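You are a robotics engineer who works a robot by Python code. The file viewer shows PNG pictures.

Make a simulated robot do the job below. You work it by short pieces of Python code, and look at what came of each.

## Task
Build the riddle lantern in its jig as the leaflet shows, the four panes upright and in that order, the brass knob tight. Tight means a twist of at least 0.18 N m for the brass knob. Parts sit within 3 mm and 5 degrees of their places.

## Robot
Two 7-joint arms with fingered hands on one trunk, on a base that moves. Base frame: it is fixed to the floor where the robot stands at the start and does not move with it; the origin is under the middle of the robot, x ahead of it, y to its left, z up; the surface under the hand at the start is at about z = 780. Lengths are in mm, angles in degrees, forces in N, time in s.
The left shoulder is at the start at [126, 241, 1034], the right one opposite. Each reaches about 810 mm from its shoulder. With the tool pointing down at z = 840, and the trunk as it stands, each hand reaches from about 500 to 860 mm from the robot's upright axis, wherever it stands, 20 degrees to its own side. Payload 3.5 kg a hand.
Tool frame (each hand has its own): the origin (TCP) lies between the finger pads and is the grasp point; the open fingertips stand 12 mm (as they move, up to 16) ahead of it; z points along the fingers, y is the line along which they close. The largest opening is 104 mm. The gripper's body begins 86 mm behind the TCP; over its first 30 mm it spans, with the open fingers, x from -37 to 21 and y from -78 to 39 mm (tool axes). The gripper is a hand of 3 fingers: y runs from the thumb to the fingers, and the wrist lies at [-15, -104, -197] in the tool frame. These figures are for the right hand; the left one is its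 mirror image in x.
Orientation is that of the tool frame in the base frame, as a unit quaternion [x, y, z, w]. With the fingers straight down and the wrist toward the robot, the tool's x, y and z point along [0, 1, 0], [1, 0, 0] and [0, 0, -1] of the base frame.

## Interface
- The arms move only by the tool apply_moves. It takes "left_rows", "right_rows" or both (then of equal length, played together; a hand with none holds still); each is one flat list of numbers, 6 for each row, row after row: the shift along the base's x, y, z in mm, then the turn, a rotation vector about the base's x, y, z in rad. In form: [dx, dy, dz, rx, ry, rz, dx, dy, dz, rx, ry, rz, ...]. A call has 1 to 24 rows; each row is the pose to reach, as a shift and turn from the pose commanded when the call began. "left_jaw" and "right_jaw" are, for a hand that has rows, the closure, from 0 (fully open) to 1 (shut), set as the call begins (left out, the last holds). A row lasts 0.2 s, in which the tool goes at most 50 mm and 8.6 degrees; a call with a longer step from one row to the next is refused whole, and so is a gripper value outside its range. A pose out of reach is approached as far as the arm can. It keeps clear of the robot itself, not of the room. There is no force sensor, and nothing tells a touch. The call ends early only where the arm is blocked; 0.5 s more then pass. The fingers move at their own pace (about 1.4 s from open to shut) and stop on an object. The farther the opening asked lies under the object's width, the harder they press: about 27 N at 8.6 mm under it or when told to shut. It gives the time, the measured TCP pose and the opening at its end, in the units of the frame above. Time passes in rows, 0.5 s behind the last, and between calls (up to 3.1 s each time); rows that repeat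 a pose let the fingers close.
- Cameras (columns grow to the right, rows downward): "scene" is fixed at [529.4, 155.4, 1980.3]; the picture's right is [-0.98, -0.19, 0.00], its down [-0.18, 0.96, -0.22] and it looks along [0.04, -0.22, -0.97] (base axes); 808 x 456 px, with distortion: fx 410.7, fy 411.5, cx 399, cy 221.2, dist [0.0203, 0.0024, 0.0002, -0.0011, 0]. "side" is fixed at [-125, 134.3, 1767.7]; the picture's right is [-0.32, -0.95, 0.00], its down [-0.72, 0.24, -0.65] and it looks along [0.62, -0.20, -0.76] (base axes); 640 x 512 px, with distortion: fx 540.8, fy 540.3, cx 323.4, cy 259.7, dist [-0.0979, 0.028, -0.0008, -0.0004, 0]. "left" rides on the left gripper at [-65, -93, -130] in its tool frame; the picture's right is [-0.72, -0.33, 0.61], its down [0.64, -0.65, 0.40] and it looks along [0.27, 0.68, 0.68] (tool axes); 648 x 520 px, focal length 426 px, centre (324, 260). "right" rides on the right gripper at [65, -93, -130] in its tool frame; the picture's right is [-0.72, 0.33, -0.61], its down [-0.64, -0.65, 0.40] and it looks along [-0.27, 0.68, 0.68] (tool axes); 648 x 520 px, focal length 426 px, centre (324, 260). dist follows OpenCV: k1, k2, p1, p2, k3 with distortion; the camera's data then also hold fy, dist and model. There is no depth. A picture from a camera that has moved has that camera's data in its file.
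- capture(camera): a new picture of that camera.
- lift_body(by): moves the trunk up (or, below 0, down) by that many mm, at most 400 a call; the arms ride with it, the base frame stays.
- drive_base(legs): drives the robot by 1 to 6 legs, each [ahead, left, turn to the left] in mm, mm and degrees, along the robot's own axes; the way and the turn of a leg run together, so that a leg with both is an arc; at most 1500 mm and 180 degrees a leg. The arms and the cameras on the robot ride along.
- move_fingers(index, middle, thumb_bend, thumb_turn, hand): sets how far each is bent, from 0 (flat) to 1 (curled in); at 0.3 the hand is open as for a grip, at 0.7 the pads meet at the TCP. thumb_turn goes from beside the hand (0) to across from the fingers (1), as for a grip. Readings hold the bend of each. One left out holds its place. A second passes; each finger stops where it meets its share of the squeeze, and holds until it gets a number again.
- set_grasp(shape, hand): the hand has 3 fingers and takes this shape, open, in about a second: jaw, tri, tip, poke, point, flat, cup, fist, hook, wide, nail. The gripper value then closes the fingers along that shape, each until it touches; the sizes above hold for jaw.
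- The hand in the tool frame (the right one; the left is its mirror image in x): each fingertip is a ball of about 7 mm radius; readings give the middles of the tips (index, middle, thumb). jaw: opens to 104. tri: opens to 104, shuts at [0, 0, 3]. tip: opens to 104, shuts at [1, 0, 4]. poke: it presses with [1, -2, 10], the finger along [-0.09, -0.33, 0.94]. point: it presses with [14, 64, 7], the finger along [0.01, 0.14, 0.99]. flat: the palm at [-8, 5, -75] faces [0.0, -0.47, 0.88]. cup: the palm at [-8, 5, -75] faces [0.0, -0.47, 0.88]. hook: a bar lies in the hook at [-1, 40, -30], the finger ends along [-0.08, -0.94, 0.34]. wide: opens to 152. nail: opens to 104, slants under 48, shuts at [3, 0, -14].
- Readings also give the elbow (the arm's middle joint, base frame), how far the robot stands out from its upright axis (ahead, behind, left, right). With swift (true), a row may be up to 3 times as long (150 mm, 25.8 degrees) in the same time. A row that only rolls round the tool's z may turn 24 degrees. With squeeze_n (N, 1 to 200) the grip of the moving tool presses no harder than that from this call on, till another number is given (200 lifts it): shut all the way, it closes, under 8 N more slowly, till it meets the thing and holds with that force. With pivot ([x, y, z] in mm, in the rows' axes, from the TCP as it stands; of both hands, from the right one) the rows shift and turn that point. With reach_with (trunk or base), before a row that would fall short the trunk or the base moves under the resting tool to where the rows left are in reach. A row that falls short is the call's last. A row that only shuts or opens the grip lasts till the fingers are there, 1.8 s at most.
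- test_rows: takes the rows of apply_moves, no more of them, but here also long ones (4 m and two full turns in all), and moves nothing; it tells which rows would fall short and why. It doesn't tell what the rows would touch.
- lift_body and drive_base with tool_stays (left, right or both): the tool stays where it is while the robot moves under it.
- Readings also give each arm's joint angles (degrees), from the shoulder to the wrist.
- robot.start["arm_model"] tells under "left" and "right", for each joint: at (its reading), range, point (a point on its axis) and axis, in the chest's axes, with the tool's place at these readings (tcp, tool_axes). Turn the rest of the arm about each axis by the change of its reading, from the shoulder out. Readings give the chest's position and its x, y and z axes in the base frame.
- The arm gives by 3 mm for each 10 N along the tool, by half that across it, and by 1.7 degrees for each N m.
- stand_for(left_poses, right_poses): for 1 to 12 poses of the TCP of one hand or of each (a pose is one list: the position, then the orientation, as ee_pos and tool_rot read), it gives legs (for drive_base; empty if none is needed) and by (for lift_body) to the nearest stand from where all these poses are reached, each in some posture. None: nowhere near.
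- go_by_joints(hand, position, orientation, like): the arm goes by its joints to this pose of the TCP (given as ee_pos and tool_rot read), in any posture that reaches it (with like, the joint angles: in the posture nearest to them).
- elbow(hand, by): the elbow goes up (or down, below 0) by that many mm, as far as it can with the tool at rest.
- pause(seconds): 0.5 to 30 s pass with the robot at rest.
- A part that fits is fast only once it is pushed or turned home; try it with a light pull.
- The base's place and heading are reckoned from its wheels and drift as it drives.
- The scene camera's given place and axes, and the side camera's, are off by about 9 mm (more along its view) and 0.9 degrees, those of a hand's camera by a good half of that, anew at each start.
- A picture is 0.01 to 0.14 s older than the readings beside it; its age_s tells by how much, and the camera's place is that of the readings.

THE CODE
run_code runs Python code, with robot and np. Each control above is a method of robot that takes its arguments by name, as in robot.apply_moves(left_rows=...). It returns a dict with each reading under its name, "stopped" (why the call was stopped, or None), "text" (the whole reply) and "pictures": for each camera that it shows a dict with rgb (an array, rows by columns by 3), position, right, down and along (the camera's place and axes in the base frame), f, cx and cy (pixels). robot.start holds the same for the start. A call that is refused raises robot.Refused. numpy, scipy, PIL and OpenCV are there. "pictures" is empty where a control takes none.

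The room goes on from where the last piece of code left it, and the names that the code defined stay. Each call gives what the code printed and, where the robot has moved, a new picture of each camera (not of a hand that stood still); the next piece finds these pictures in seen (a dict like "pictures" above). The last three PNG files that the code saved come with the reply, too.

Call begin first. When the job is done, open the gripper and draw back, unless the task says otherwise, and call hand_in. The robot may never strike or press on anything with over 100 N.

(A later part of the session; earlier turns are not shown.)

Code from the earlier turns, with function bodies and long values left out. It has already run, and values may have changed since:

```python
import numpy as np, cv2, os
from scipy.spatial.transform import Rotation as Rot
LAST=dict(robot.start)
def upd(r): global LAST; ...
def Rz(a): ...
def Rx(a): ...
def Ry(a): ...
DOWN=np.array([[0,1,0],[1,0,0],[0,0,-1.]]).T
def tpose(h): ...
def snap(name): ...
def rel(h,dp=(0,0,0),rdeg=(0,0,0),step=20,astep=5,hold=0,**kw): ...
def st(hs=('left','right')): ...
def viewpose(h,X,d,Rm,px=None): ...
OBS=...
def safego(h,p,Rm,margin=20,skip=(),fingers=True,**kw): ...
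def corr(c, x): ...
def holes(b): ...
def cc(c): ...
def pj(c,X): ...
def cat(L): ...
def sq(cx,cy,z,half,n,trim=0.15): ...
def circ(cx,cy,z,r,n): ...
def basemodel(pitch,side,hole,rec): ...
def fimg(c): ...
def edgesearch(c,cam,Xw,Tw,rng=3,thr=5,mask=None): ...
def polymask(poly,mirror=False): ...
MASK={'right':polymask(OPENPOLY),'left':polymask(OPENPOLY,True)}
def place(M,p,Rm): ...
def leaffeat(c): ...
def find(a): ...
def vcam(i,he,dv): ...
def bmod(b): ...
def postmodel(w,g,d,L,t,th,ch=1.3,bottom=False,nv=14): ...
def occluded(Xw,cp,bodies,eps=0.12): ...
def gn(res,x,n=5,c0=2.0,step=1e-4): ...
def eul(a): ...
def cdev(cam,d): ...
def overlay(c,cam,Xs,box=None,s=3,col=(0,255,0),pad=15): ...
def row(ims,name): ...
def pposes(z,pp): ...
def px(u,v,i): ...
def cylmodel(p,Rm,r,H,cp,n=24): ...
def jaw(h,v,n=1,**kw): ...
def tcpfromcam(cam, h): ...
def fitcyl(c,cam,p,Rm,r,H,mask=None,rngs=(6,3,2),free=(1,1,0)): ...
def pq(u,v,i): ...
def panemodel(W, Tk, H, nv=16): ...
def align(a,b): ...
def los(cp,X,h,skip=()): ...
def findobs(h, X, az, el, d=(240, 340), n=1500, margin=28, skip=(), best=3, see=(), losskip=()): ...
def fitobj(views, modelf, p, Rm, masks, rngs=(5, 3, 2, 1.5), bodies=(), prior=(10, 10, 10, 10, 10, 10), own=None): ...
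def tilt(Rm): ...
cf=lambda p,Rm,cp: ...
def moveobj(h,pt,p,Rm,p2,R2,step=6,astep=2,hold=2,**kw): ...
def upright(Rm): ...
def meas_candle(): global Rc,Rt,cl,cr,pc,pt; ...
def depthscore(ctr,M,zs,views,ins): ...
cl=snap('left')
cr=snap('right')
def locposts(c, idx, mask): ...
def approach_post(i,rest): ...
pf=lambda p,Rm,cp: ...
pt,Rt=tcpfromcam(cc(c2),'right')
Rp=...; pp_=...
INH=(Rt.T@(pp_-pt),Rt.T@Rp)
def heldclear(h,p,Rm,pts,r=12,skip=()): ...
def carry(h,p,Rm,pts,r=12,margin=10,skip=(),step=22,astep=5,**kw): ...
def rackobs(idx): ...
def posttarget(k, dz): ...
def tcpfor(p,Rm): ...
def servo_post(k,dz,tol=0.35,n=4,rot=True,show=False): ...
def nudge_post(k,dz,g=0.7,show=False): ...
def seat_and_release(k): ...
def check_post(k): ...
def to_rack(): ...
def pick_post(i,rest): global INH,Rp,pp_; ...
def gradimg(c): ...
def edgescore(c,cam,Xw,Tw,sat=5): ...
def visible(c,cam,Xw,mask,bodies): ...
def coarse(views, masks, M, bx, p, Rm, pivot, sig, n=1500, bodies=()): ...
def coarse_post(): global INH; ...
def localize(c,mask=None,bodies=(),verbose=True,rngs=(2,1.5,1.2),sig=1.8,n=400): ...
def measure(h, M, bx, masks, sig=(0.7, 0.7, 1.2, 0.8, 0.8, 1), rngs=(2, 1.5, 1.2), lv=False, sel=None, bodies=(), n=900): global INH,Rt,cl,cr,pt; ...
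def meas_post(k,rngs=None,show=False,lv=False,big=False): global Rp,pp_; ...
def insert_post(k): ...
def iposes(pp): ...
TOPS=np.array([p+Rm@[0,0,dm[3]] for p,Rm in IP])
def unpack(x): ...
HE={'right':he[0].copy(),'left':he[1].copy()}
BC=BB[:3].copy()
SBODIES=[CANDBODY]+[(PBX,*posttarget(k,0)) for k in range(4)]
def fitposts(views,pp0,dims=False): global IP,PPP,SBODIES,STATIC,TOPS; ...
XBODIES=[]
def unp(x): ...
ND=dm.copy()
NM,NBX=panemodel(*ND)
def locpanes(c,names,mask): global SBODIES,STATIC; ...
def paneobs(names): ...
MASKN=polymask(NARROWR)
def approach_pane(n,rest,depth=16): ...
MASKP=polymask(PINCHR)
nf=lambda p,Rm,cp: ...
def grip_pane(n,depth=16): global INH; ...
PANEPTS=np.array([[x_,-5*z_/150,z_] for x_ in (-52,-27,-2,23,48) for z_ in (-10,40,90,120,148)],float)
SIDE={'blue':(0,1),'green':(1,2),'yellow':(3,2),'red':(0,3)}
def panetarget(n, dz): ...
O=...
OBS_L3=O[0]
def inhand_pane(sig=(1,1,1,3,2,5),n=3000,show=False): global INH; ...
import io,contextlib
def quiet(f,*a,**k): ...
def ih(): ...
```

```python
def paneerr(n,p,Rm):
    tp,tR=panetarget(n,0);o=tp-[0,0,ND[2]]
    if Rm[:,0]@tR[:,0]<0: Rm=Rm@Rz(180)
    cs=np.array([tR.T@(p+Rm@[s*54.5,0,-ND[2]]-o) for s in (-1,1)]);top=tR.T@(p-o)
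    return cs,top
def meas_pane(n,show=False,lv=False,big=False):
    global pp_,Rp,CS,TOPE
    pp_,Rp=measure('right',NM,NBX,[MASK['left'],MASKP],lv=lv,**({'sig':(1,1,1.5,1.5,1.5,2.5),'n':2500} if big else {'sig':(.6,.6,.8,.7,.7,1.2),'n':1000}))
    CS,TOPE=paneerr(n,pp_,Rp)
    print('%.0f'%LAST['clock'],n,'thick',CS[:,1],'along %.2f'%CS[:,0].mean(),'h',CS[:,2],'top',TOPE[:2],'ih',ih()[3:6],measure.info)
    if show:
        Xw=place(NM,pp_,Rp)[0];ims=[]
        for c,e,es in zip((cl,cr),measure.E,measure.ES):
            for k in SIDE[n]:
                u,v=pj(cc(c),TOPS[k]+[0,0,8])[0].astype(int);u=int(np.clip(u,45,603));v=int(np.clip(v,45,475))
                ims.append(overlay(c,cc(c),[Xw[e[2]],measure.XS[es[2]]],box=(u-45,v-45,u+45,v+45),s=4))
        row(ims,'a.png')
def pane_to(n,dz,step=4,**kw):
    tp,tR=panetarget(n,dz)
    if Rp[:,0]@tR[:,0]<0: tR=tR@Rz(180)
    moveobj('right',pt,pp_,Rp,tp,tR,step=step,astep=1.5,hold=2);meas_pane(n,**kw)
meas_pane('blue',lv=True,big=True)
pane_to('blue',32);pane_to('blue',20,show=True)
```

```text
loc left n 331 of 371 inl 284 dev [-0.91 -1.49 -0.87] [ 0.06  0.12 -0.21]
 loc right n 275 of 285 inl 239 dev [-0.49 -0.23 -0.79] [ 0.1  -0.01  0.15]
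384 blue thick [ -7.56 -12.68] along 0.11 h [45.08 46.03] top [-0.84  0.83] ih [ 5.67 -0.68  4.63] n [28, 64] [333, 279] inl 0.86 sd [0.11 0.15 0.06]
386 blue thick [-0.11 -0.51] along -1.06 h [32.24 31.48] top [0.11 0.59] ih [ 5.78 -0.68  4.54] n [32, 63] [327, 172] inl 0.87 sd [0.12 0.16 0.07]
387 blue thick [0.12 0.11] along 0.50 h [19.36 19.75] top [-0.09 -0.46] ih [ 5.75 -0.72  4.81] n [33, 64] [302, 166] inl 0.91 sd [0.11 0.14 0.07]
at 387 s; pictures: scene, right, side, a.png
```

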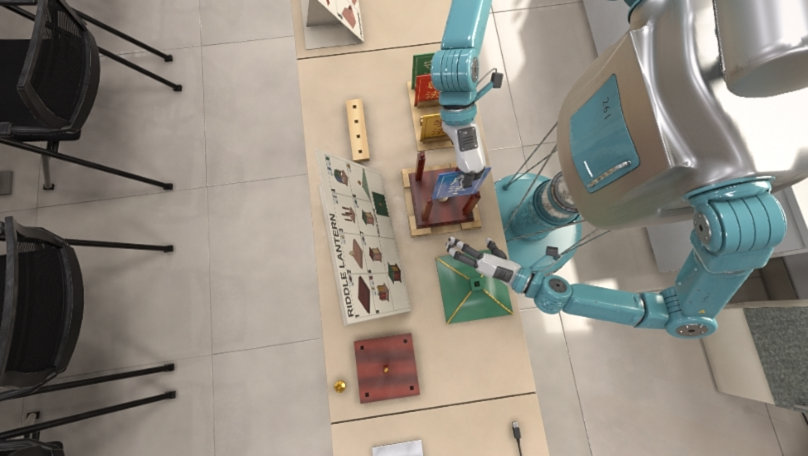

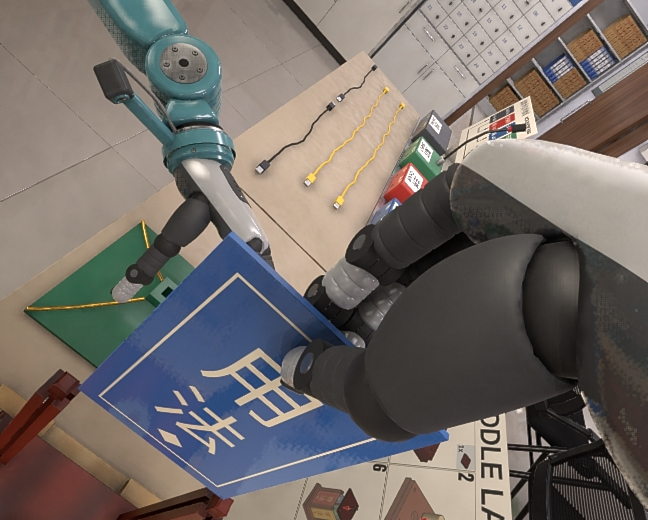

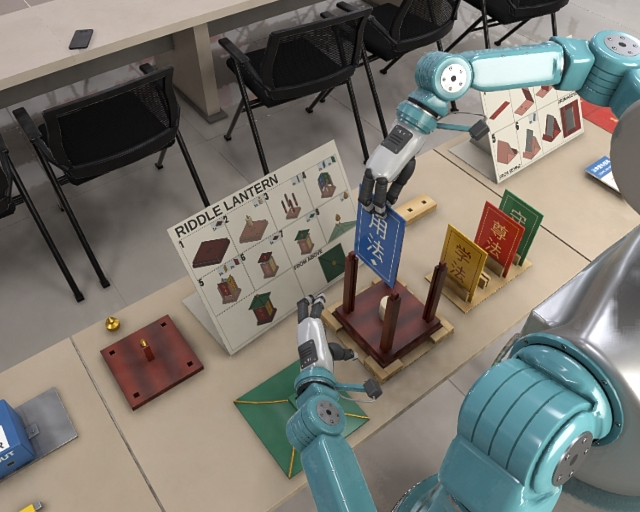

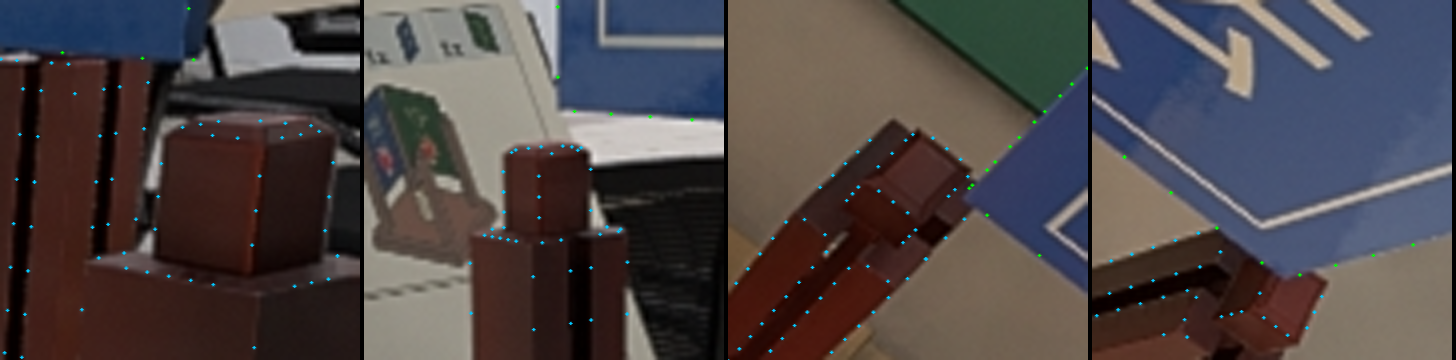

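```python
def pane_nudge(n,dz,g=0.8,gy=0.8,step=2,**kw):
    tp,tR=panetarget(n,0);e=np.array([CS[:,0].mean(),CS[:,1].mean(),0]);yaw=np.degrees((CS[1,1]-CS[0,1])/109)
    bot=pp_+Rp@[0,0,-ND[2]];dR=Rz(-gy*yaw) if abs(yaw)>0.12 else np.eye(3)
    moveobj('right',pt,bot,np.eye(3),bot-g*(tR@e)+[0,0,dz-CS[:,2].min()],dR,step=step,hold=2);meas_pane(n,**kw)
pane_nudge('blue',16);pane_nudge('blue',8);pane_nudge('blue',2,show=True)
```

```text
388 blue thick [0.24 0.2 ] along 0.46 h [16.19 16.54] top [-0.07 -0.25] ih [ 5.75 -0.72  4.84] n [33, 64] [293, 169] inl 0.90 sd [0.11 0.14 0.06]
389 blue thick [-0.51 -0.59] along -0.16 h [8.04 8.34] top [-0.62 -1.28] ih [ 5.71 -0.68  4.85] n [36, 65] [273, 171] inl 0.91 sd [0.1  0.13 0.07]
391 blue thick [-0.59 -0.54] along 0.01 h [2.25 2.51] top [-0.4 -1.2] ih [ 5.74 -0.69  4.8 ] n [37, 64] [263, 178] inl 0.89 sd [0.1  0.12 0.07]
at 391 s; pictures: scene, right, side, a.png
```

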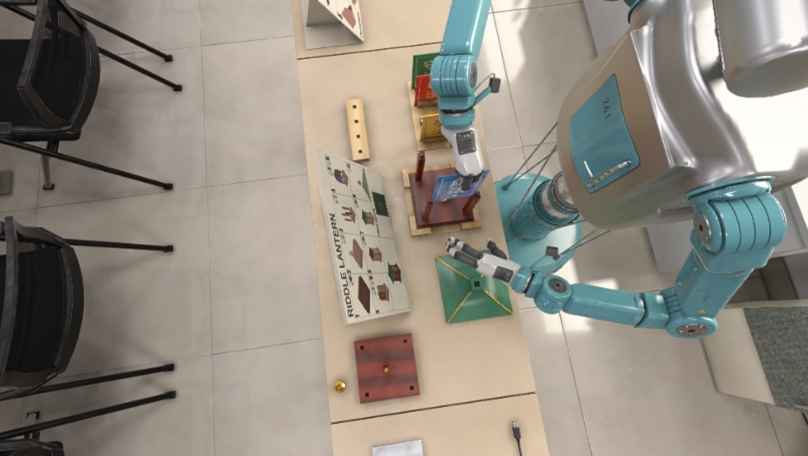

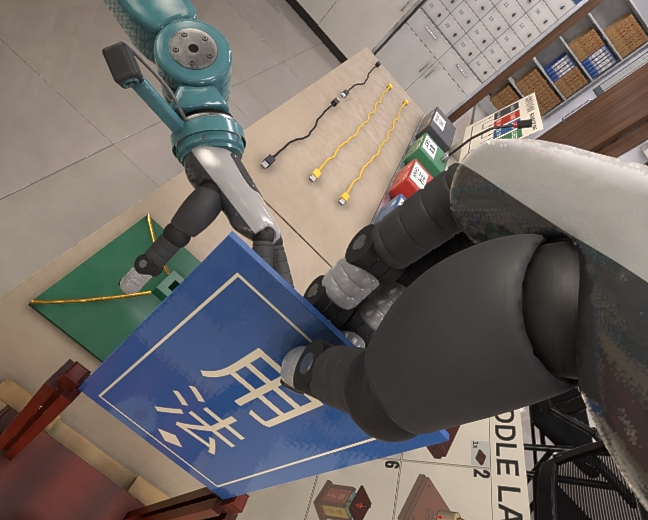

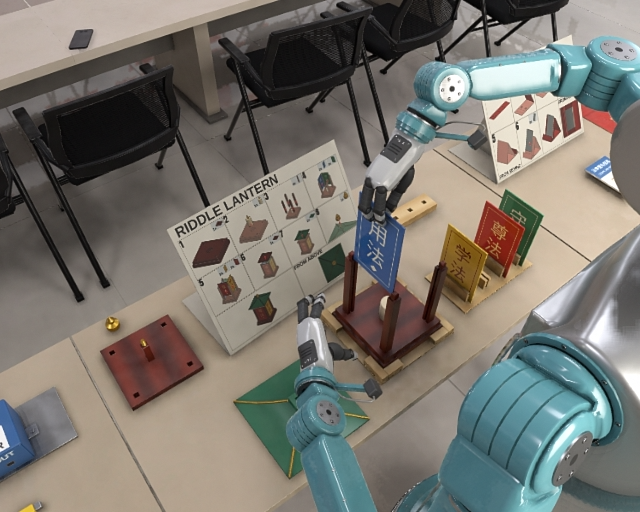

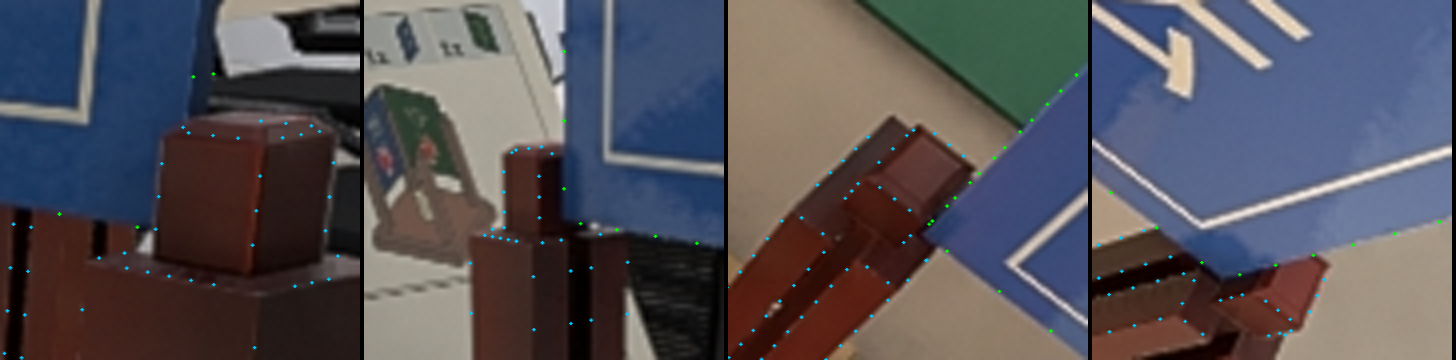

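```python
def pane_enter(n,tol=0.25,tries=6):
    for i in range(tries):
        if np.abs(CS[:,1]).max()<tol and CS[:,2].min()<3: break
        pane_nudge(n,1.6,g=0.9)
    else: print('not aligned');return False
    h0=CS[:,2].min();tp,tR=panetarget(n,0)
    rel('right',tR@[0,-0.7*CS[:,1].mean(),-(h0+3)],step=1.2,hold=2);meas_pane(n,show=True)
    return CS[:,2].max()<-1.3
print(pane_enter('blue'))
```

```text
391 blue thick [0.54 0.54] along 0.14 h [0.94 1.29] top [-0.4  -0.23] ih [ 5.71 -0.71  4.8 ] n [37, 63] [263, 170] inl 0.92 sd [0.1  0.12 0.07]
392 blue thick [0.64 0.62] along 0.14 h [1.82 2.18] top [-0.4  -0.16] ih [ 5.7  -0.7   4.77] n [37, 63] [266, 171] inl 0.90 sd [0.1  0.12 0.07]
393 blue thick [-0.41 -0.33] along -0.74 h [2.35 2.69] top [-1.26 -1.09] ih [ 5.73 -0.7   4.75] n [37, 64] [268, 174] inl 0.90 sd [0.1  0.12 0.07]
393 blue thick [-0.64 -0.64] along 0.37 h [1.38 1.78] top [-0.24 -1.24] ih [ 5.75 -0.72  4.81] n [37, 64] [263, 183] inl 0.92 sd [0.1  0.12 0.07]
394 blue thick [0.65 0.76] along -0.63 h [1.87 2.25] top [-1.21  0.08] ih [ 5.73 -0.72  4.78] n [37, 64] [261, 169] inl 0.91 sd [0.1  0.12 0.07]
395 blue thick [-0.34 -0.39] along 0.23 h [1.66 2.06] top [-0.39 -1.14] ih [ 5.73 -0.72  4.85] n [37, 64] [270, 181] inl 0.89 sd [0.1  0.12 0.07]
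not aligned
False
at 395 s; pictures: scene, side
```

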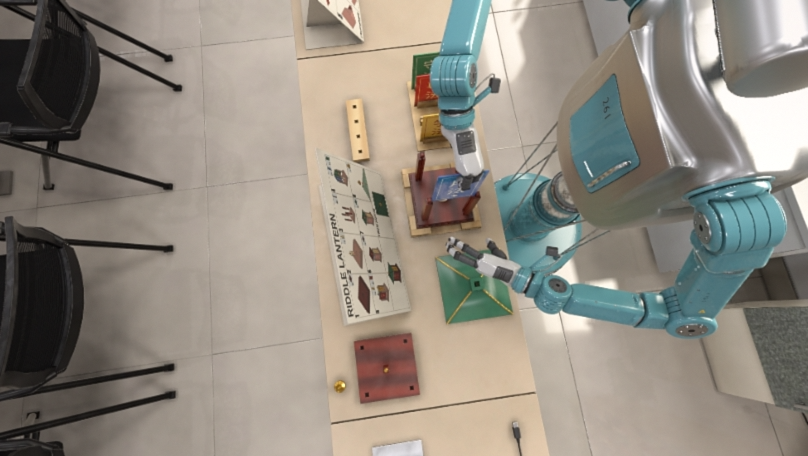

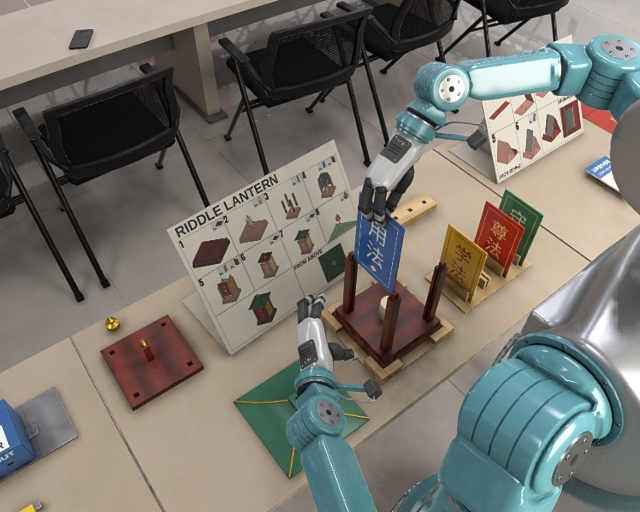

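```python
tp,tR=panetarget('blue',0)
rel('right',tR@[0,0.26,-3.4],step=1.0,hold=2);meas_pane('blue',show=True)
```

```text
396 blue thick [0.15 0.21] along 0.21 h [-2.5  -2.16] top [-0.31 -0.57] ih [ 5.73 -0.72  4.78] n [36, 62] [266, 182] inl 0.90 sd [0.1  0.12 0.07]
at 396 s; pictures: scene, right, side, a.png
```

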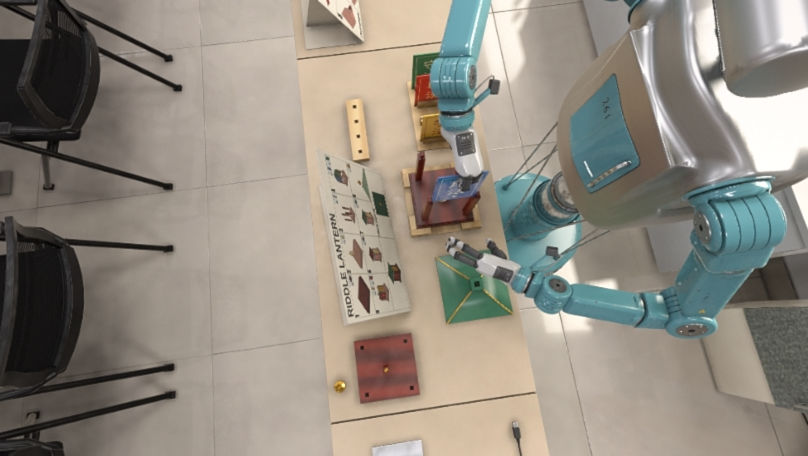

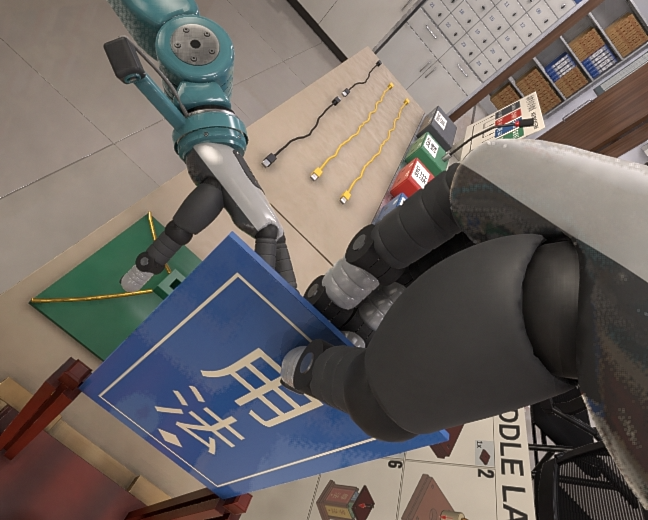

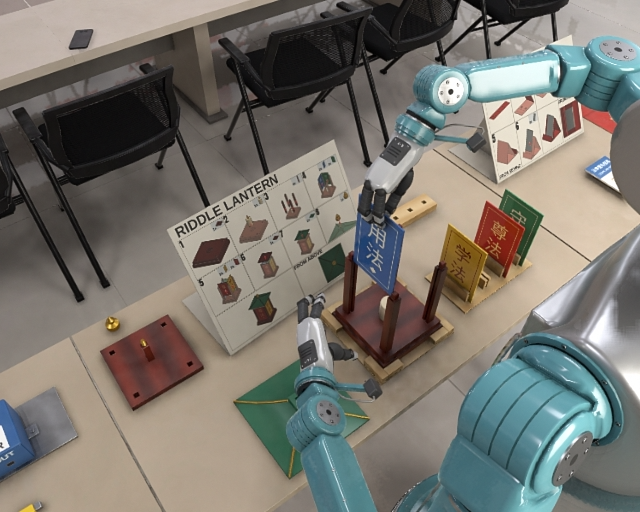

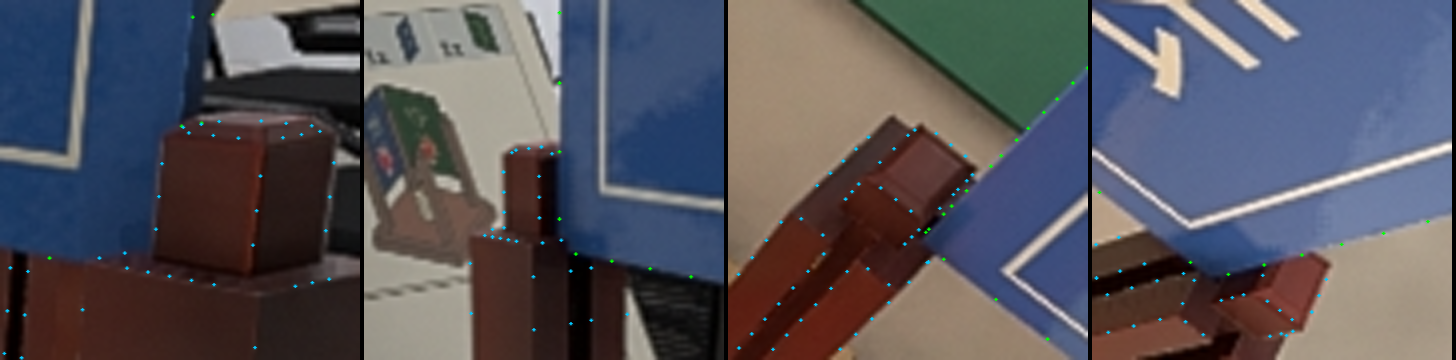

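```python
def pane_down(n,levels=(-12,-35,-70,-110,-150,-165)):
    for L in levels:
        tp,tR=panetarget(n,0);h0=CS[:,2].mean();ih0=INH[0].copy()
        e=0.5*np.array([TOPE[0],TOPE[1],0])+0.5*np.array([CS[:,0].mean(),CS[:,1].mean(),0])
        rel('right',-0.6*(tR@e)+[0,0,L-h0],step=2.5 if L>-20 or L<-160 else 5,hold=2);meas_pane(n,show=(L==levels[-1]))
        if abs(CS[:,2].mean()-L)>2.5 or abs(INH[0][2]-ih0[2])>1.5: print('does not follow');return False
    return True
print(pane_down('blue'))
```

```text
398 blue thick [0.13 0.22] along 0.55 h [-11.62 -11.23] top [-0.05 -0.53] ih [ 5.75 -0.7   4.73] n [34, 61] [254, 188] inl 0.92 sd [0.09 0.11 0.07]
399 blue thick [-0.33  0.36] along -0.55 h [-35.03 -35.5 ] top [ 0.18 -0.63] ih [ 5.79 -0.22  4.35] n [33, 54] [230, 190] inl 0.90 sd [0.09 0.11 0.08]
401 blue thick [-0.14  0.26] along -0.92 h [-69.75 -70.26] top [-0.13 -0.57] ih [ 5.76 -0.22  4.42] n [35, 42] [199, 198] inl 0.86 sd [0.08 0.1  0.08]
403 blue thick [-0.22 -1.1 ] along -2.07 h [-109.25 -110.67] top [0.13 1.1 ] ih [5.91 0.16 6.14] n [32, 30] [177, 179] inl 0.80 sd [0.07 0.09 0.07]
does not follow
False
at 403 s; pictures: scene, right, side
```

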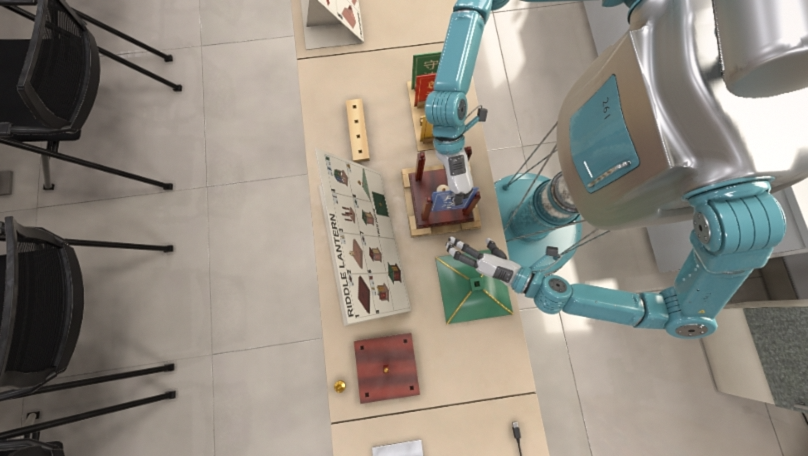

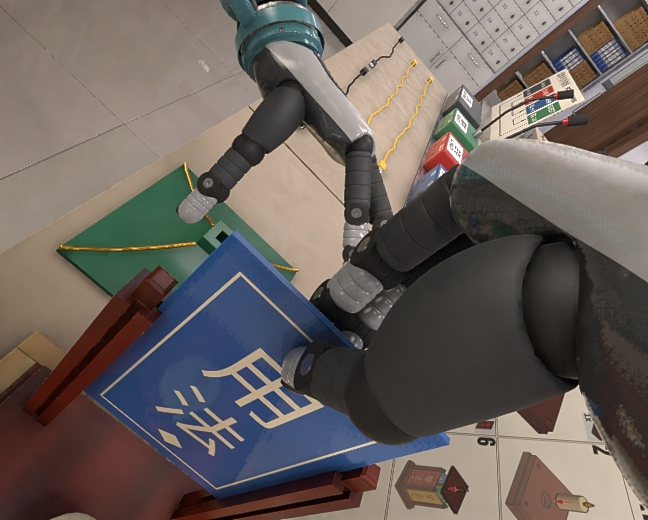

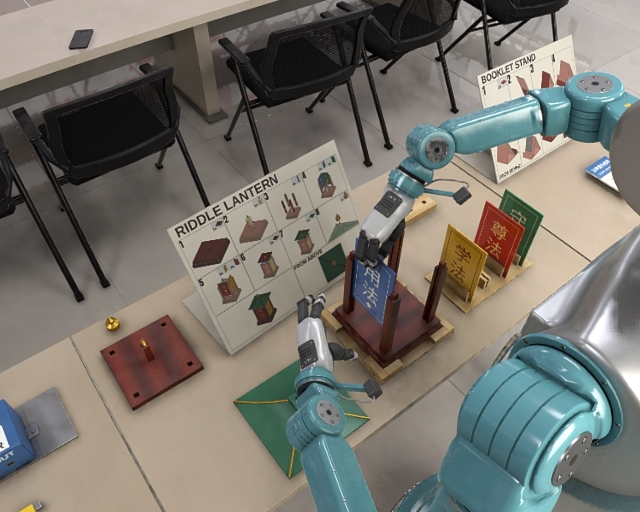

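```python
print(INH[0],pt,tpose('right')[0])
Xw=place(NM,pp_,Rp)[0]
row([overlay(cl,cc(cl),[Xw[measure.E[0][2]],measure.XS[measure.ES[0][2]]],box=(390,60,648,520),s=2),overlay(cr,cc(cr),[Xw[measure.E[1][2]],measure.XS[measure.ES[1][2]]],box=(0,200,470,520),s=2)],'a.png')
```

```text
[ -3.42   0.43 -18.4 ] [ 369.46 -289.17 1030.05] [ 370.76 -291.9  1031.8 ]
at 403 s; pictures: a.png
```

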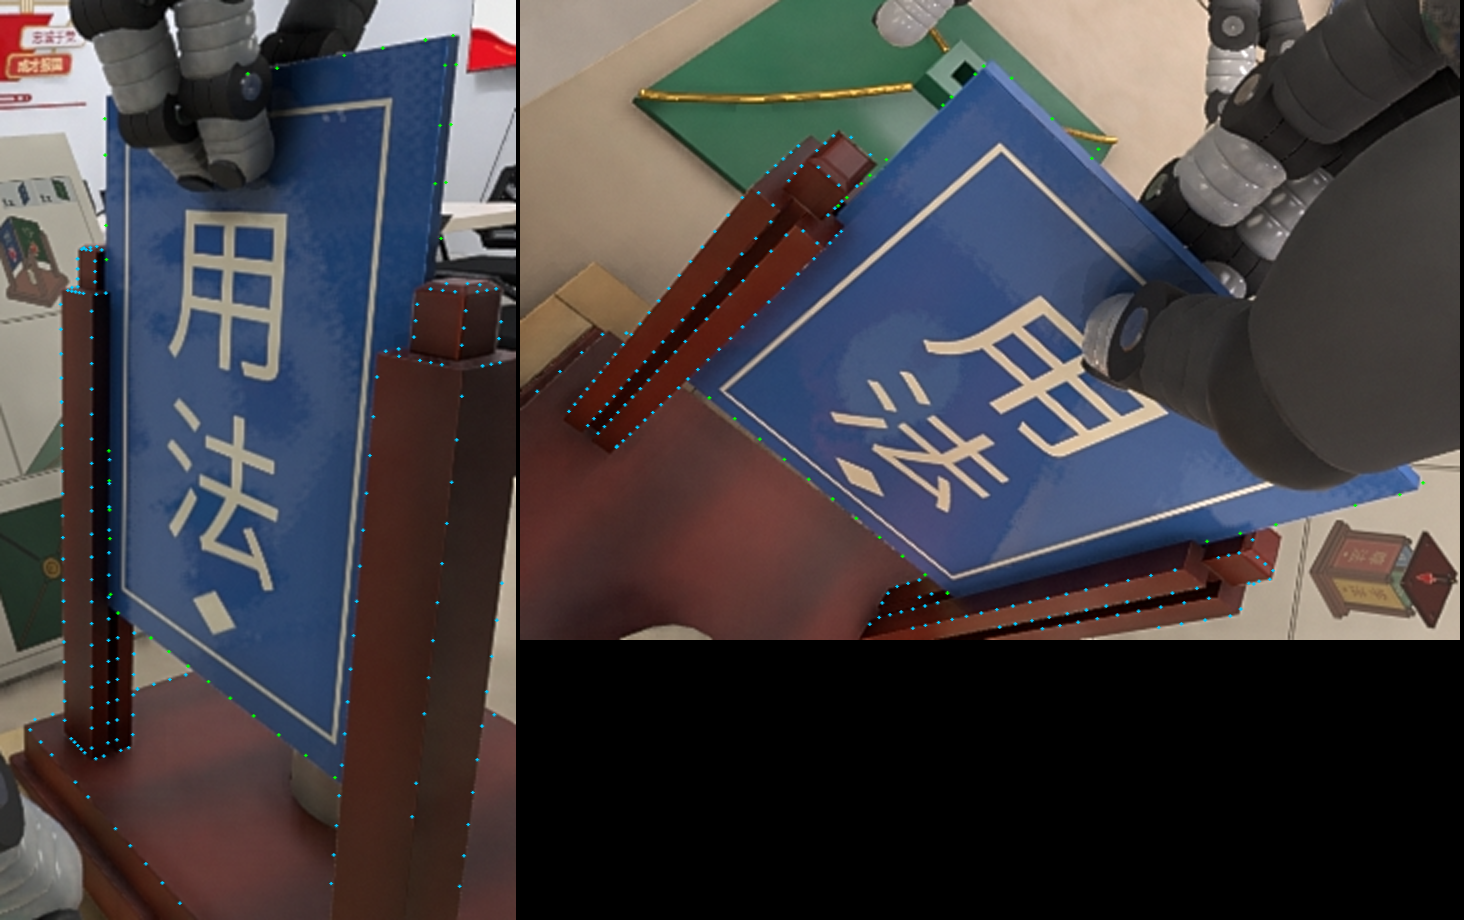

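```python
INH=(np.array([-3.2,0.75,-16.2]),INH[1])
print(tpose('right')[0])
rel('right',(0,0,-42),step=5,hold=1);print(tpose('right')[0]);a1=snap('right')
rel('right',(0,0,-14),step=3,hold=1);print(tpose('right')[0]);meas_pane('blue')
rel('right',(0,0,-3),step=1.5,hold=2);print(tpose('right')[0]);meas_pane('blue');a2=cr
row([a1['rgb'][200:,:470],a2['rgb'][200:,:470],cl['rgb'][150:,390:]],'a.png')
```

```text
[ 370.76 -291.9  1031.8 ]
[ 370.48 -289.91  990.6 ]
[ 370.76 -290.32  976.6 ]
406 blue thick [-0.01 -1.16] along 2.21 h [-165.16 -163.27] top [-0.72 -0.75] ih [ 5.54 -1.61  5.87] n [21, 20] [198, 216] inl 0.82 sd [0.09 0.12 0.06]
[ 372.16 -289.95  974.7 ]
407 blue thick [3.05 1.98] along 0.77 h [-167.42 -165.69] top [-1.92 -0.94] ih [ 4.38 -1.51  5.81] n [28, 20] [181, 228] inl 0.83 sd [0.22 0.1  0.07]
at 407 s; pictures: scene, right, side, a.png
```

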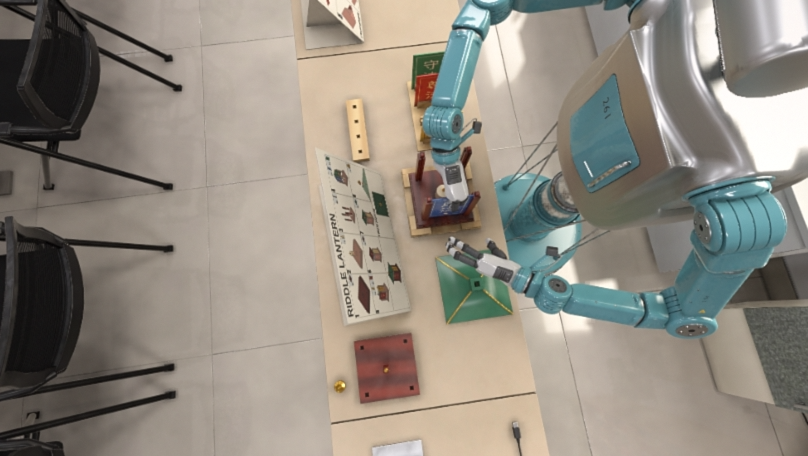

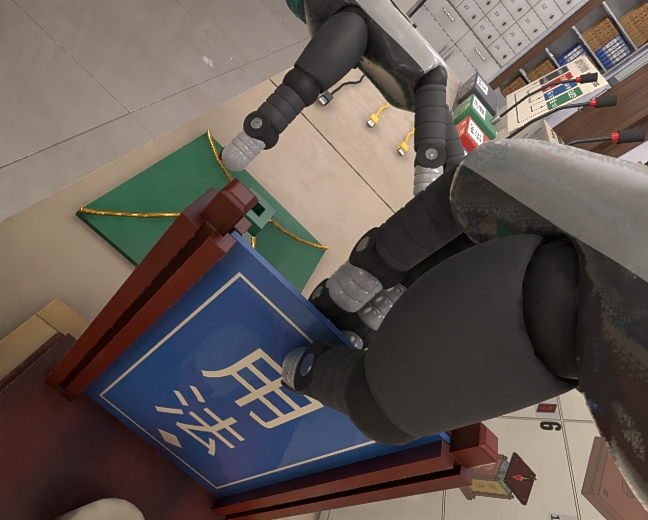

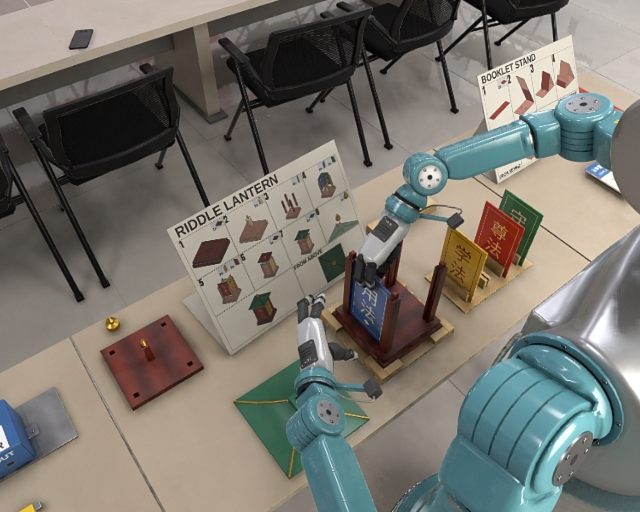

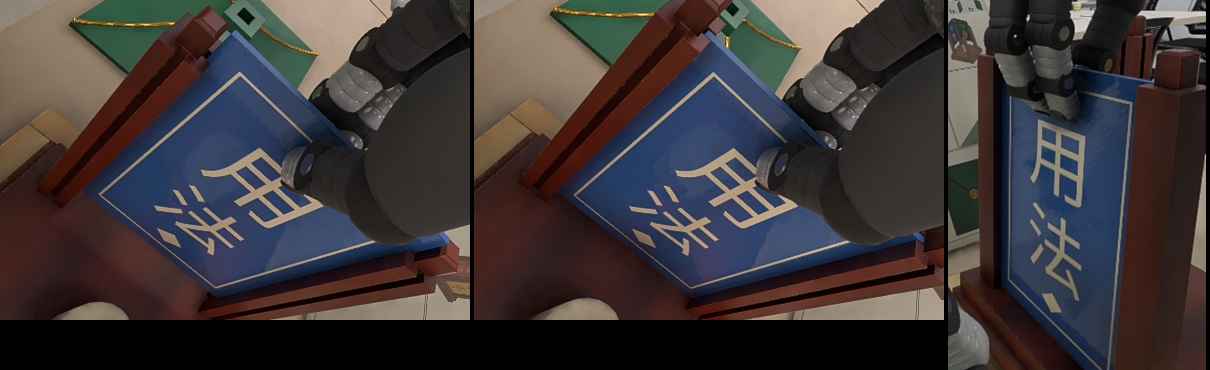

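```python
rel('right',(0,0,-2.5),step=1.5,hold=1);print(tpose('right')[0])
jaw('right',0.72,n=3)
rel('right',(0,0,15),step=6);rel('right',(0,0,75),step=15,hold=1)
def seated(n):
    tp,tR=panetarget(n,-169.6);XBODIES.append((NBX,tp,tR));OBS['in_'+n]=(tuple(tp-np.abs(tR@[55,3,0])-[0,0,170]),tuple(tp+np.abs(tR@[55,3,0])))
    SBODIES.append((NBX,tp,tR))
seated('blue')
cl=snap('left');cr=snap('right');cr['mask']=MASKN
fitposts([cl,cr],PPP)
```

```text
[ 372.19 -291.12  973.6 ]
right gap 31.3 tips [[5.9, 21.6, 2.6], [-11.1, 21.6, 4.2], [-0.2, -22.9, 3.4]] bend [0.59, 0.59, 0.58, 1.0]
[ 17.7    3.85   4.   169.8    9.7   14.3 ]
[[ 0.1   0.11  0.04  0.01  0.25]
 [-0.02 -0.07  0.02 -0.05  0.7 ]
 [ 0.03 -0.    0.06  0.01 -2.58]
 [-0.    0.    0.    0.   -1.28]]
0.22033655476526173
at 412 s; pictures: scene, right, side
```

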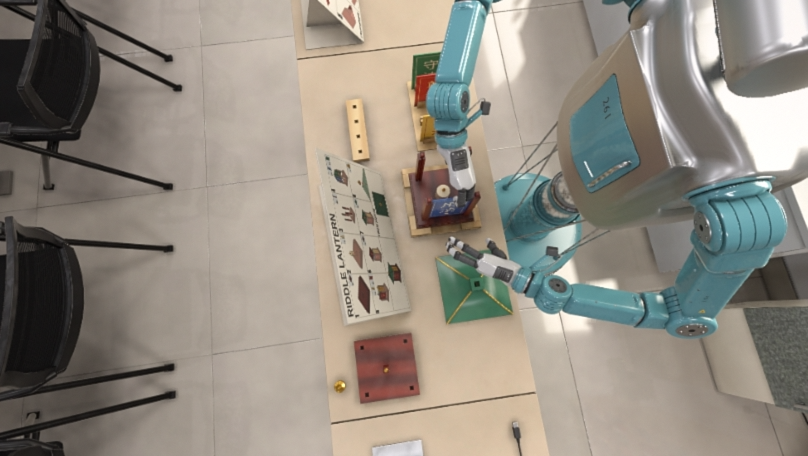

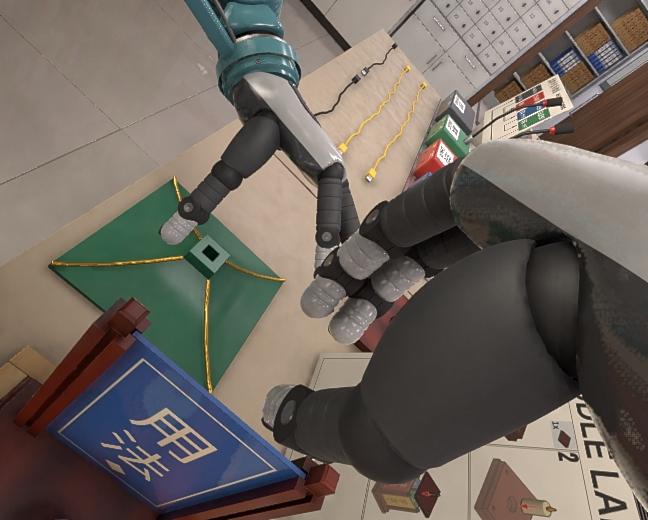

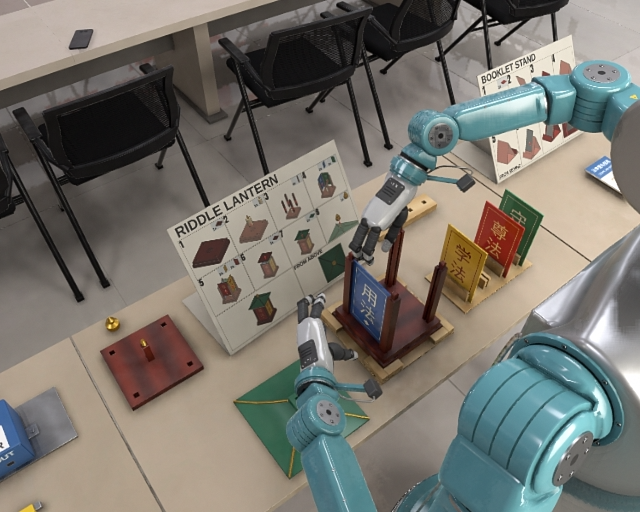

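```python
def survey(specs=((70,0,10,330,(160,260)),(30,0,20,310,(160,260)),(0,0,15,320,(160,260)),(-20,10,15,330,(160,260))),mask=None):
    V=[]
    for yaw,rx,ry,d,px_ in specs:
        Rm=Rz(yaw)@Rx(rx)@Ry(ry)@DOWN; p=viewpose('right',BC+[0,0,140],d,Rm,px_)
        if quiet(safego,'right',p,Rm,hold=3): c=snap('right');c['mask']=MASKN if mask is None else mask;V.append(c)
    print(len(V),'views');fitposts(V,PPP*[1,1,1,1,0.5]);return V
p,Rm=tpose('right');safego('right',[p[0],p[1]-60,1120],Rm,fingers=False)
V=survey()
safego('right',[380,-650,1110],Rz(60)@DOWN)
if approach_pane('green',['yellow','red','green']): pass
st(['right'])
```

```text
4 views
[ 17.7    3.85   4.   169.8    9.7   14.3 ]
[[-0.04  0.09  0.02  0.04  0.59]
 [-0.2  -0.38  0.03 -0.04  0.69]
 [ 0.46 -0.01 -0.01 -0.07  0.03]
 [ 0.12  0.11  0.02 -0.01 -1.37]]
0.15661565462427826
every row is in reach
right fingertips at the last pose, as now bent (base frame): [[554.0, -556.0, 
 loc right n 130 of 134 inl 99 dev [ 0.14 -2.9   0.05] [-0.17 -0.07 -0.21]
above [-1.58 -1.75 44.2 ]
 loc right n 116 of 125 inl 94 dev [-0.62 -3.46  0.61] [ 0.14  0.2  -0.11]
at [-0.46 -1.66  1.34] [-0.38 -0.17 -0.19]
 loc right n 122 of 127 inl 90 dev [-0.29 -2.17 -0.99] [-0.2  -0.06 -0.12]
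at [ 0.95  2.29 -1.66] [ 0.01 -0.27 -0.15]
right T [ 355.62 -718.77  936.5 ] rpy [-0.42 -1.09 90.63] gap 31.3 q [87.9, 64.8, -116.6, 76.4, 140.3, -59.4, -103.7] elb [ 131.27 -844.58 1275.  ]
at 429 s; pictures: scene, right, side, a.png
```

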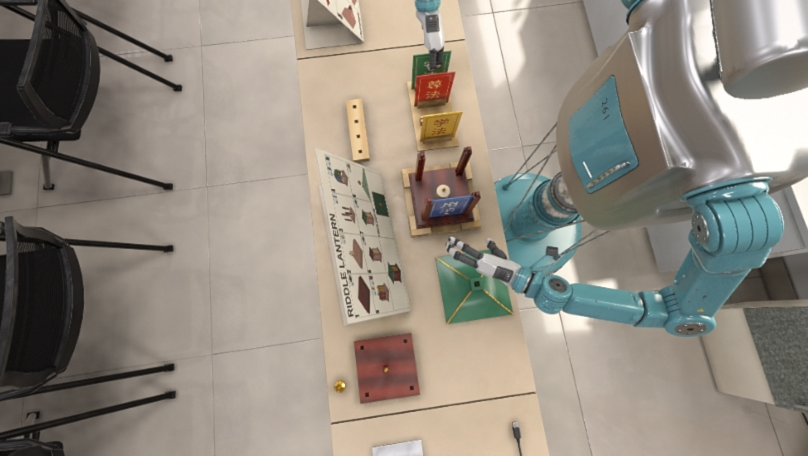

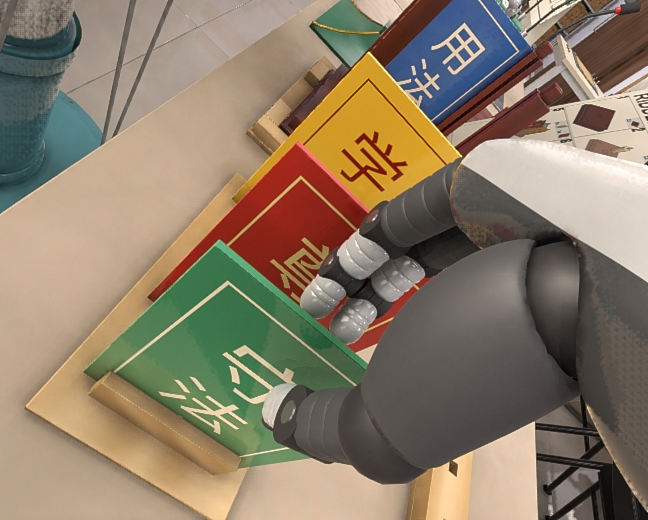

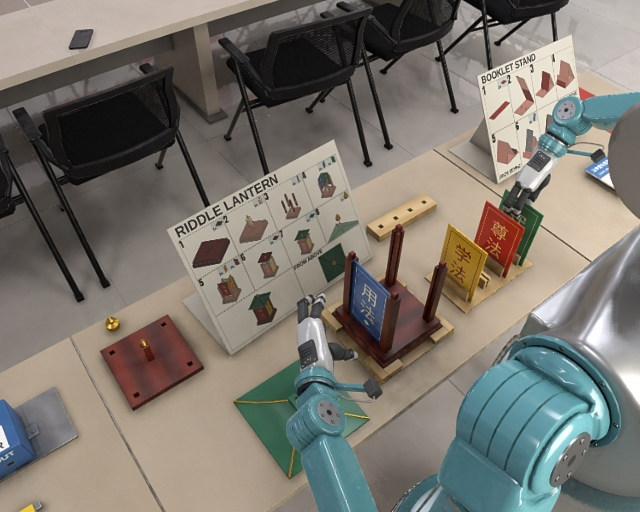

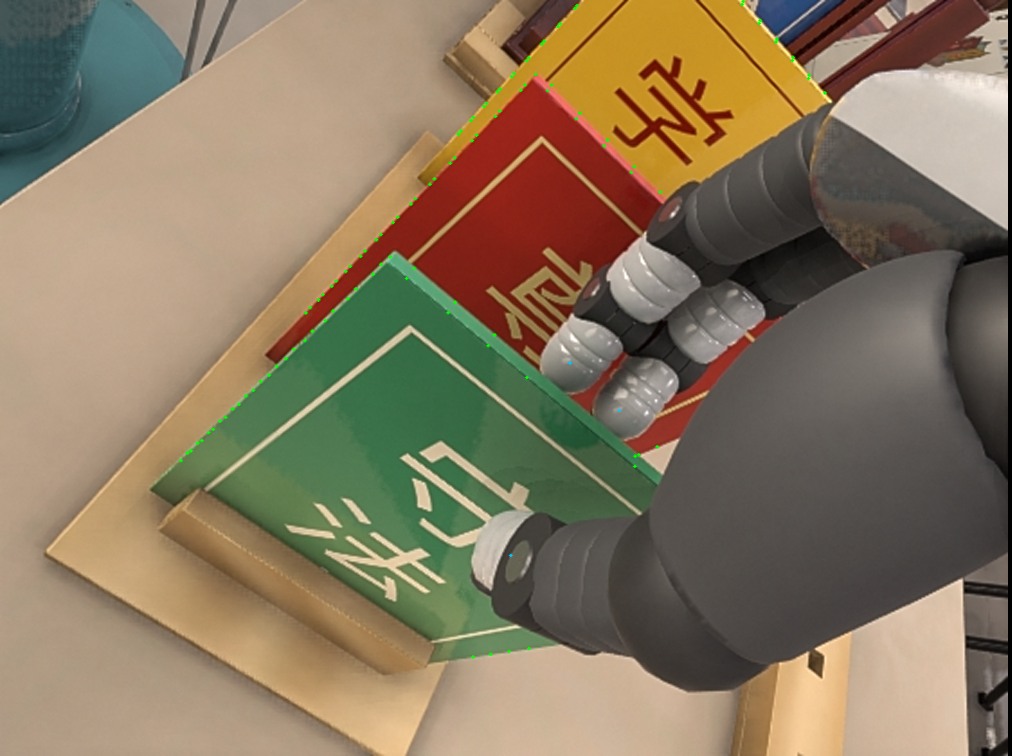

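```python
def grip_pane(n,depth=16):
    global INH
    jaw('right',1.0,n=6,squeeze_n=6);jaw('right',1.0,n=4,squeeze_n=200)
    rel('right',(0,0,36),step=4,hold=1);rel('right',(0,0,24),step=12,hold=1)
    INH=(np.array([-2.5,0,-depth]),DOWN.T@Rz(-90));inhand_pane((1.2,1,1.2,3,1.5,3),3000)
def carry_pane(n,rest,via=None):
    paneobs(rest);p,Rm=tpose('right')
    if not carry('right',[p[0],p[1],1195],Rm,PANEPTS,r=5): return False
    inhand_pane((1,1,1,2,1.5,3),2500)
    pT,RT=tcpfor(*panetarget(n,42));print(pT,Rot.from_matrix(RT@DOWN.T).as_euler('xyz',degrees=True))
    if via is not None and not carry('right',via[0],via[1],PANEPTS,r=5): return False
    if not carry('right',pT+[0,0,3],RT,PANEPTS,r=5,hold=2): return False
    inhand_pane((1,1,1,2,1.5,3),2500);meas_pane(n,lv=True,big=True);pane_to(n,32);pane_to(n,20,show=True);return True
grip_pane('green',18)
print(carry_pane('green',['yellow','red'],([420,-540,1195],Rz(45)@DOWN)));st(['right'])
```

```text
right gap 0.3 tips [[5.7, 6.6, 2.9], [-11.0, 5.3, 4.2], [0.0, -8.2, 3.0]] bend [0.7, 0.7, 0.69, 1.0]
right gap 0.3 tips [[7.3, 2.9, 3.1], [-14.0, 4.5, 4.0], [-0.7, -7.0, 2.8]] bend [0.71, 0.71, 0.7, 1.0]
 coarse [-0.96  0.36  0.13 -2.38  0.71 -2.63] score 1.00 from 0.19
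 fit n [np.int64(62)] inl 59 sd [0.05 0.21 0.31 0.06 0.03 0.11]
[ -1.33   0.62 -18.66] in tool [2.34 0.42 2.97] [[7.2, 5.0, 2.5], [-12.7, 4.3, 3.6], [0.1, -6.8, 2.8]]
 coarse [-0.16  0.59 -0.81 -0.54  1.59  0.92] score 1.00 from 0.45
 fit n [np.int64(63)] inl 53 sd [0.06 0.21 0.31 0.06 0.03 0.11]
[ -1.22   0.95 -18.05] in tool [2.77 1.75 2.53] [[7.2, 5.0, 2.5], [-9.6, 3.8, 3.6], [1.3, -7.2, 2.8]]
[ 433.44 -349.85 1182.46] [-1.87 -2.69  3.38]
 coarse [ 1.5  -1.    0.14 -3.88 -0.96 -1.52] score 0.75 from 0.22
 fit n [np.int64(51)] inl 42 sd [0.34 0.05 0.49 0.04 0.08 0.22]
[ -0.96   2.21 -19.44] in tool [ 1.95 -2.28  3.35] [[4.3, 6.0, 4.0], [-11.9, 1.9, 1.7], [1.3, -7.2, 2.8]]
 loc left n 229 of 244 inl 185 dev [-0.59 -1.7  -0.58] [ 0.16  0.12 -0.22]
 loc right n 283 of 290 inl 254 dev [-0.17 -0.95 -1.02] [-0.13  0.33  0.02]
443 green thick [9.67 1.87] along 10.31 h [41.99 48.89] top [-0.46  4.11] ih [ 1.91 -2.43  6.53] n [28, 39] [236, 288] inl 0.84 sd [0.19 0.14 0.09]
444 green thick [-3.7  -5.93] along -1.19 h [31.26 31.25] top [-1.09 -0.71] ih [ 3.49 -2.16  7.39] n [39, 25] [231, 298] inl 0.82 sd [0.2  0.14 0.09]
445 green thick [-5.45 -4.71] along -3.38 h [21.97 18.89] top [ 1.33 -0.91] ih [ 4.46 -0.37  6.88] n [43, 43] [232, 261] inl 0.80 sd [0.17 0.12 0.07]
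True
right T [ 431.84 -352.45 1161.7 ] rpy [ 1.59 -3.46  8.11] gap 0.3 q [125.0, 15.5, -116.8, 106.0, 71.9, -58.7, 91.8] elb [ 239.5  -640.86 1449.6 ]
at 445 s; pictures: scene, right, side, a.png
```

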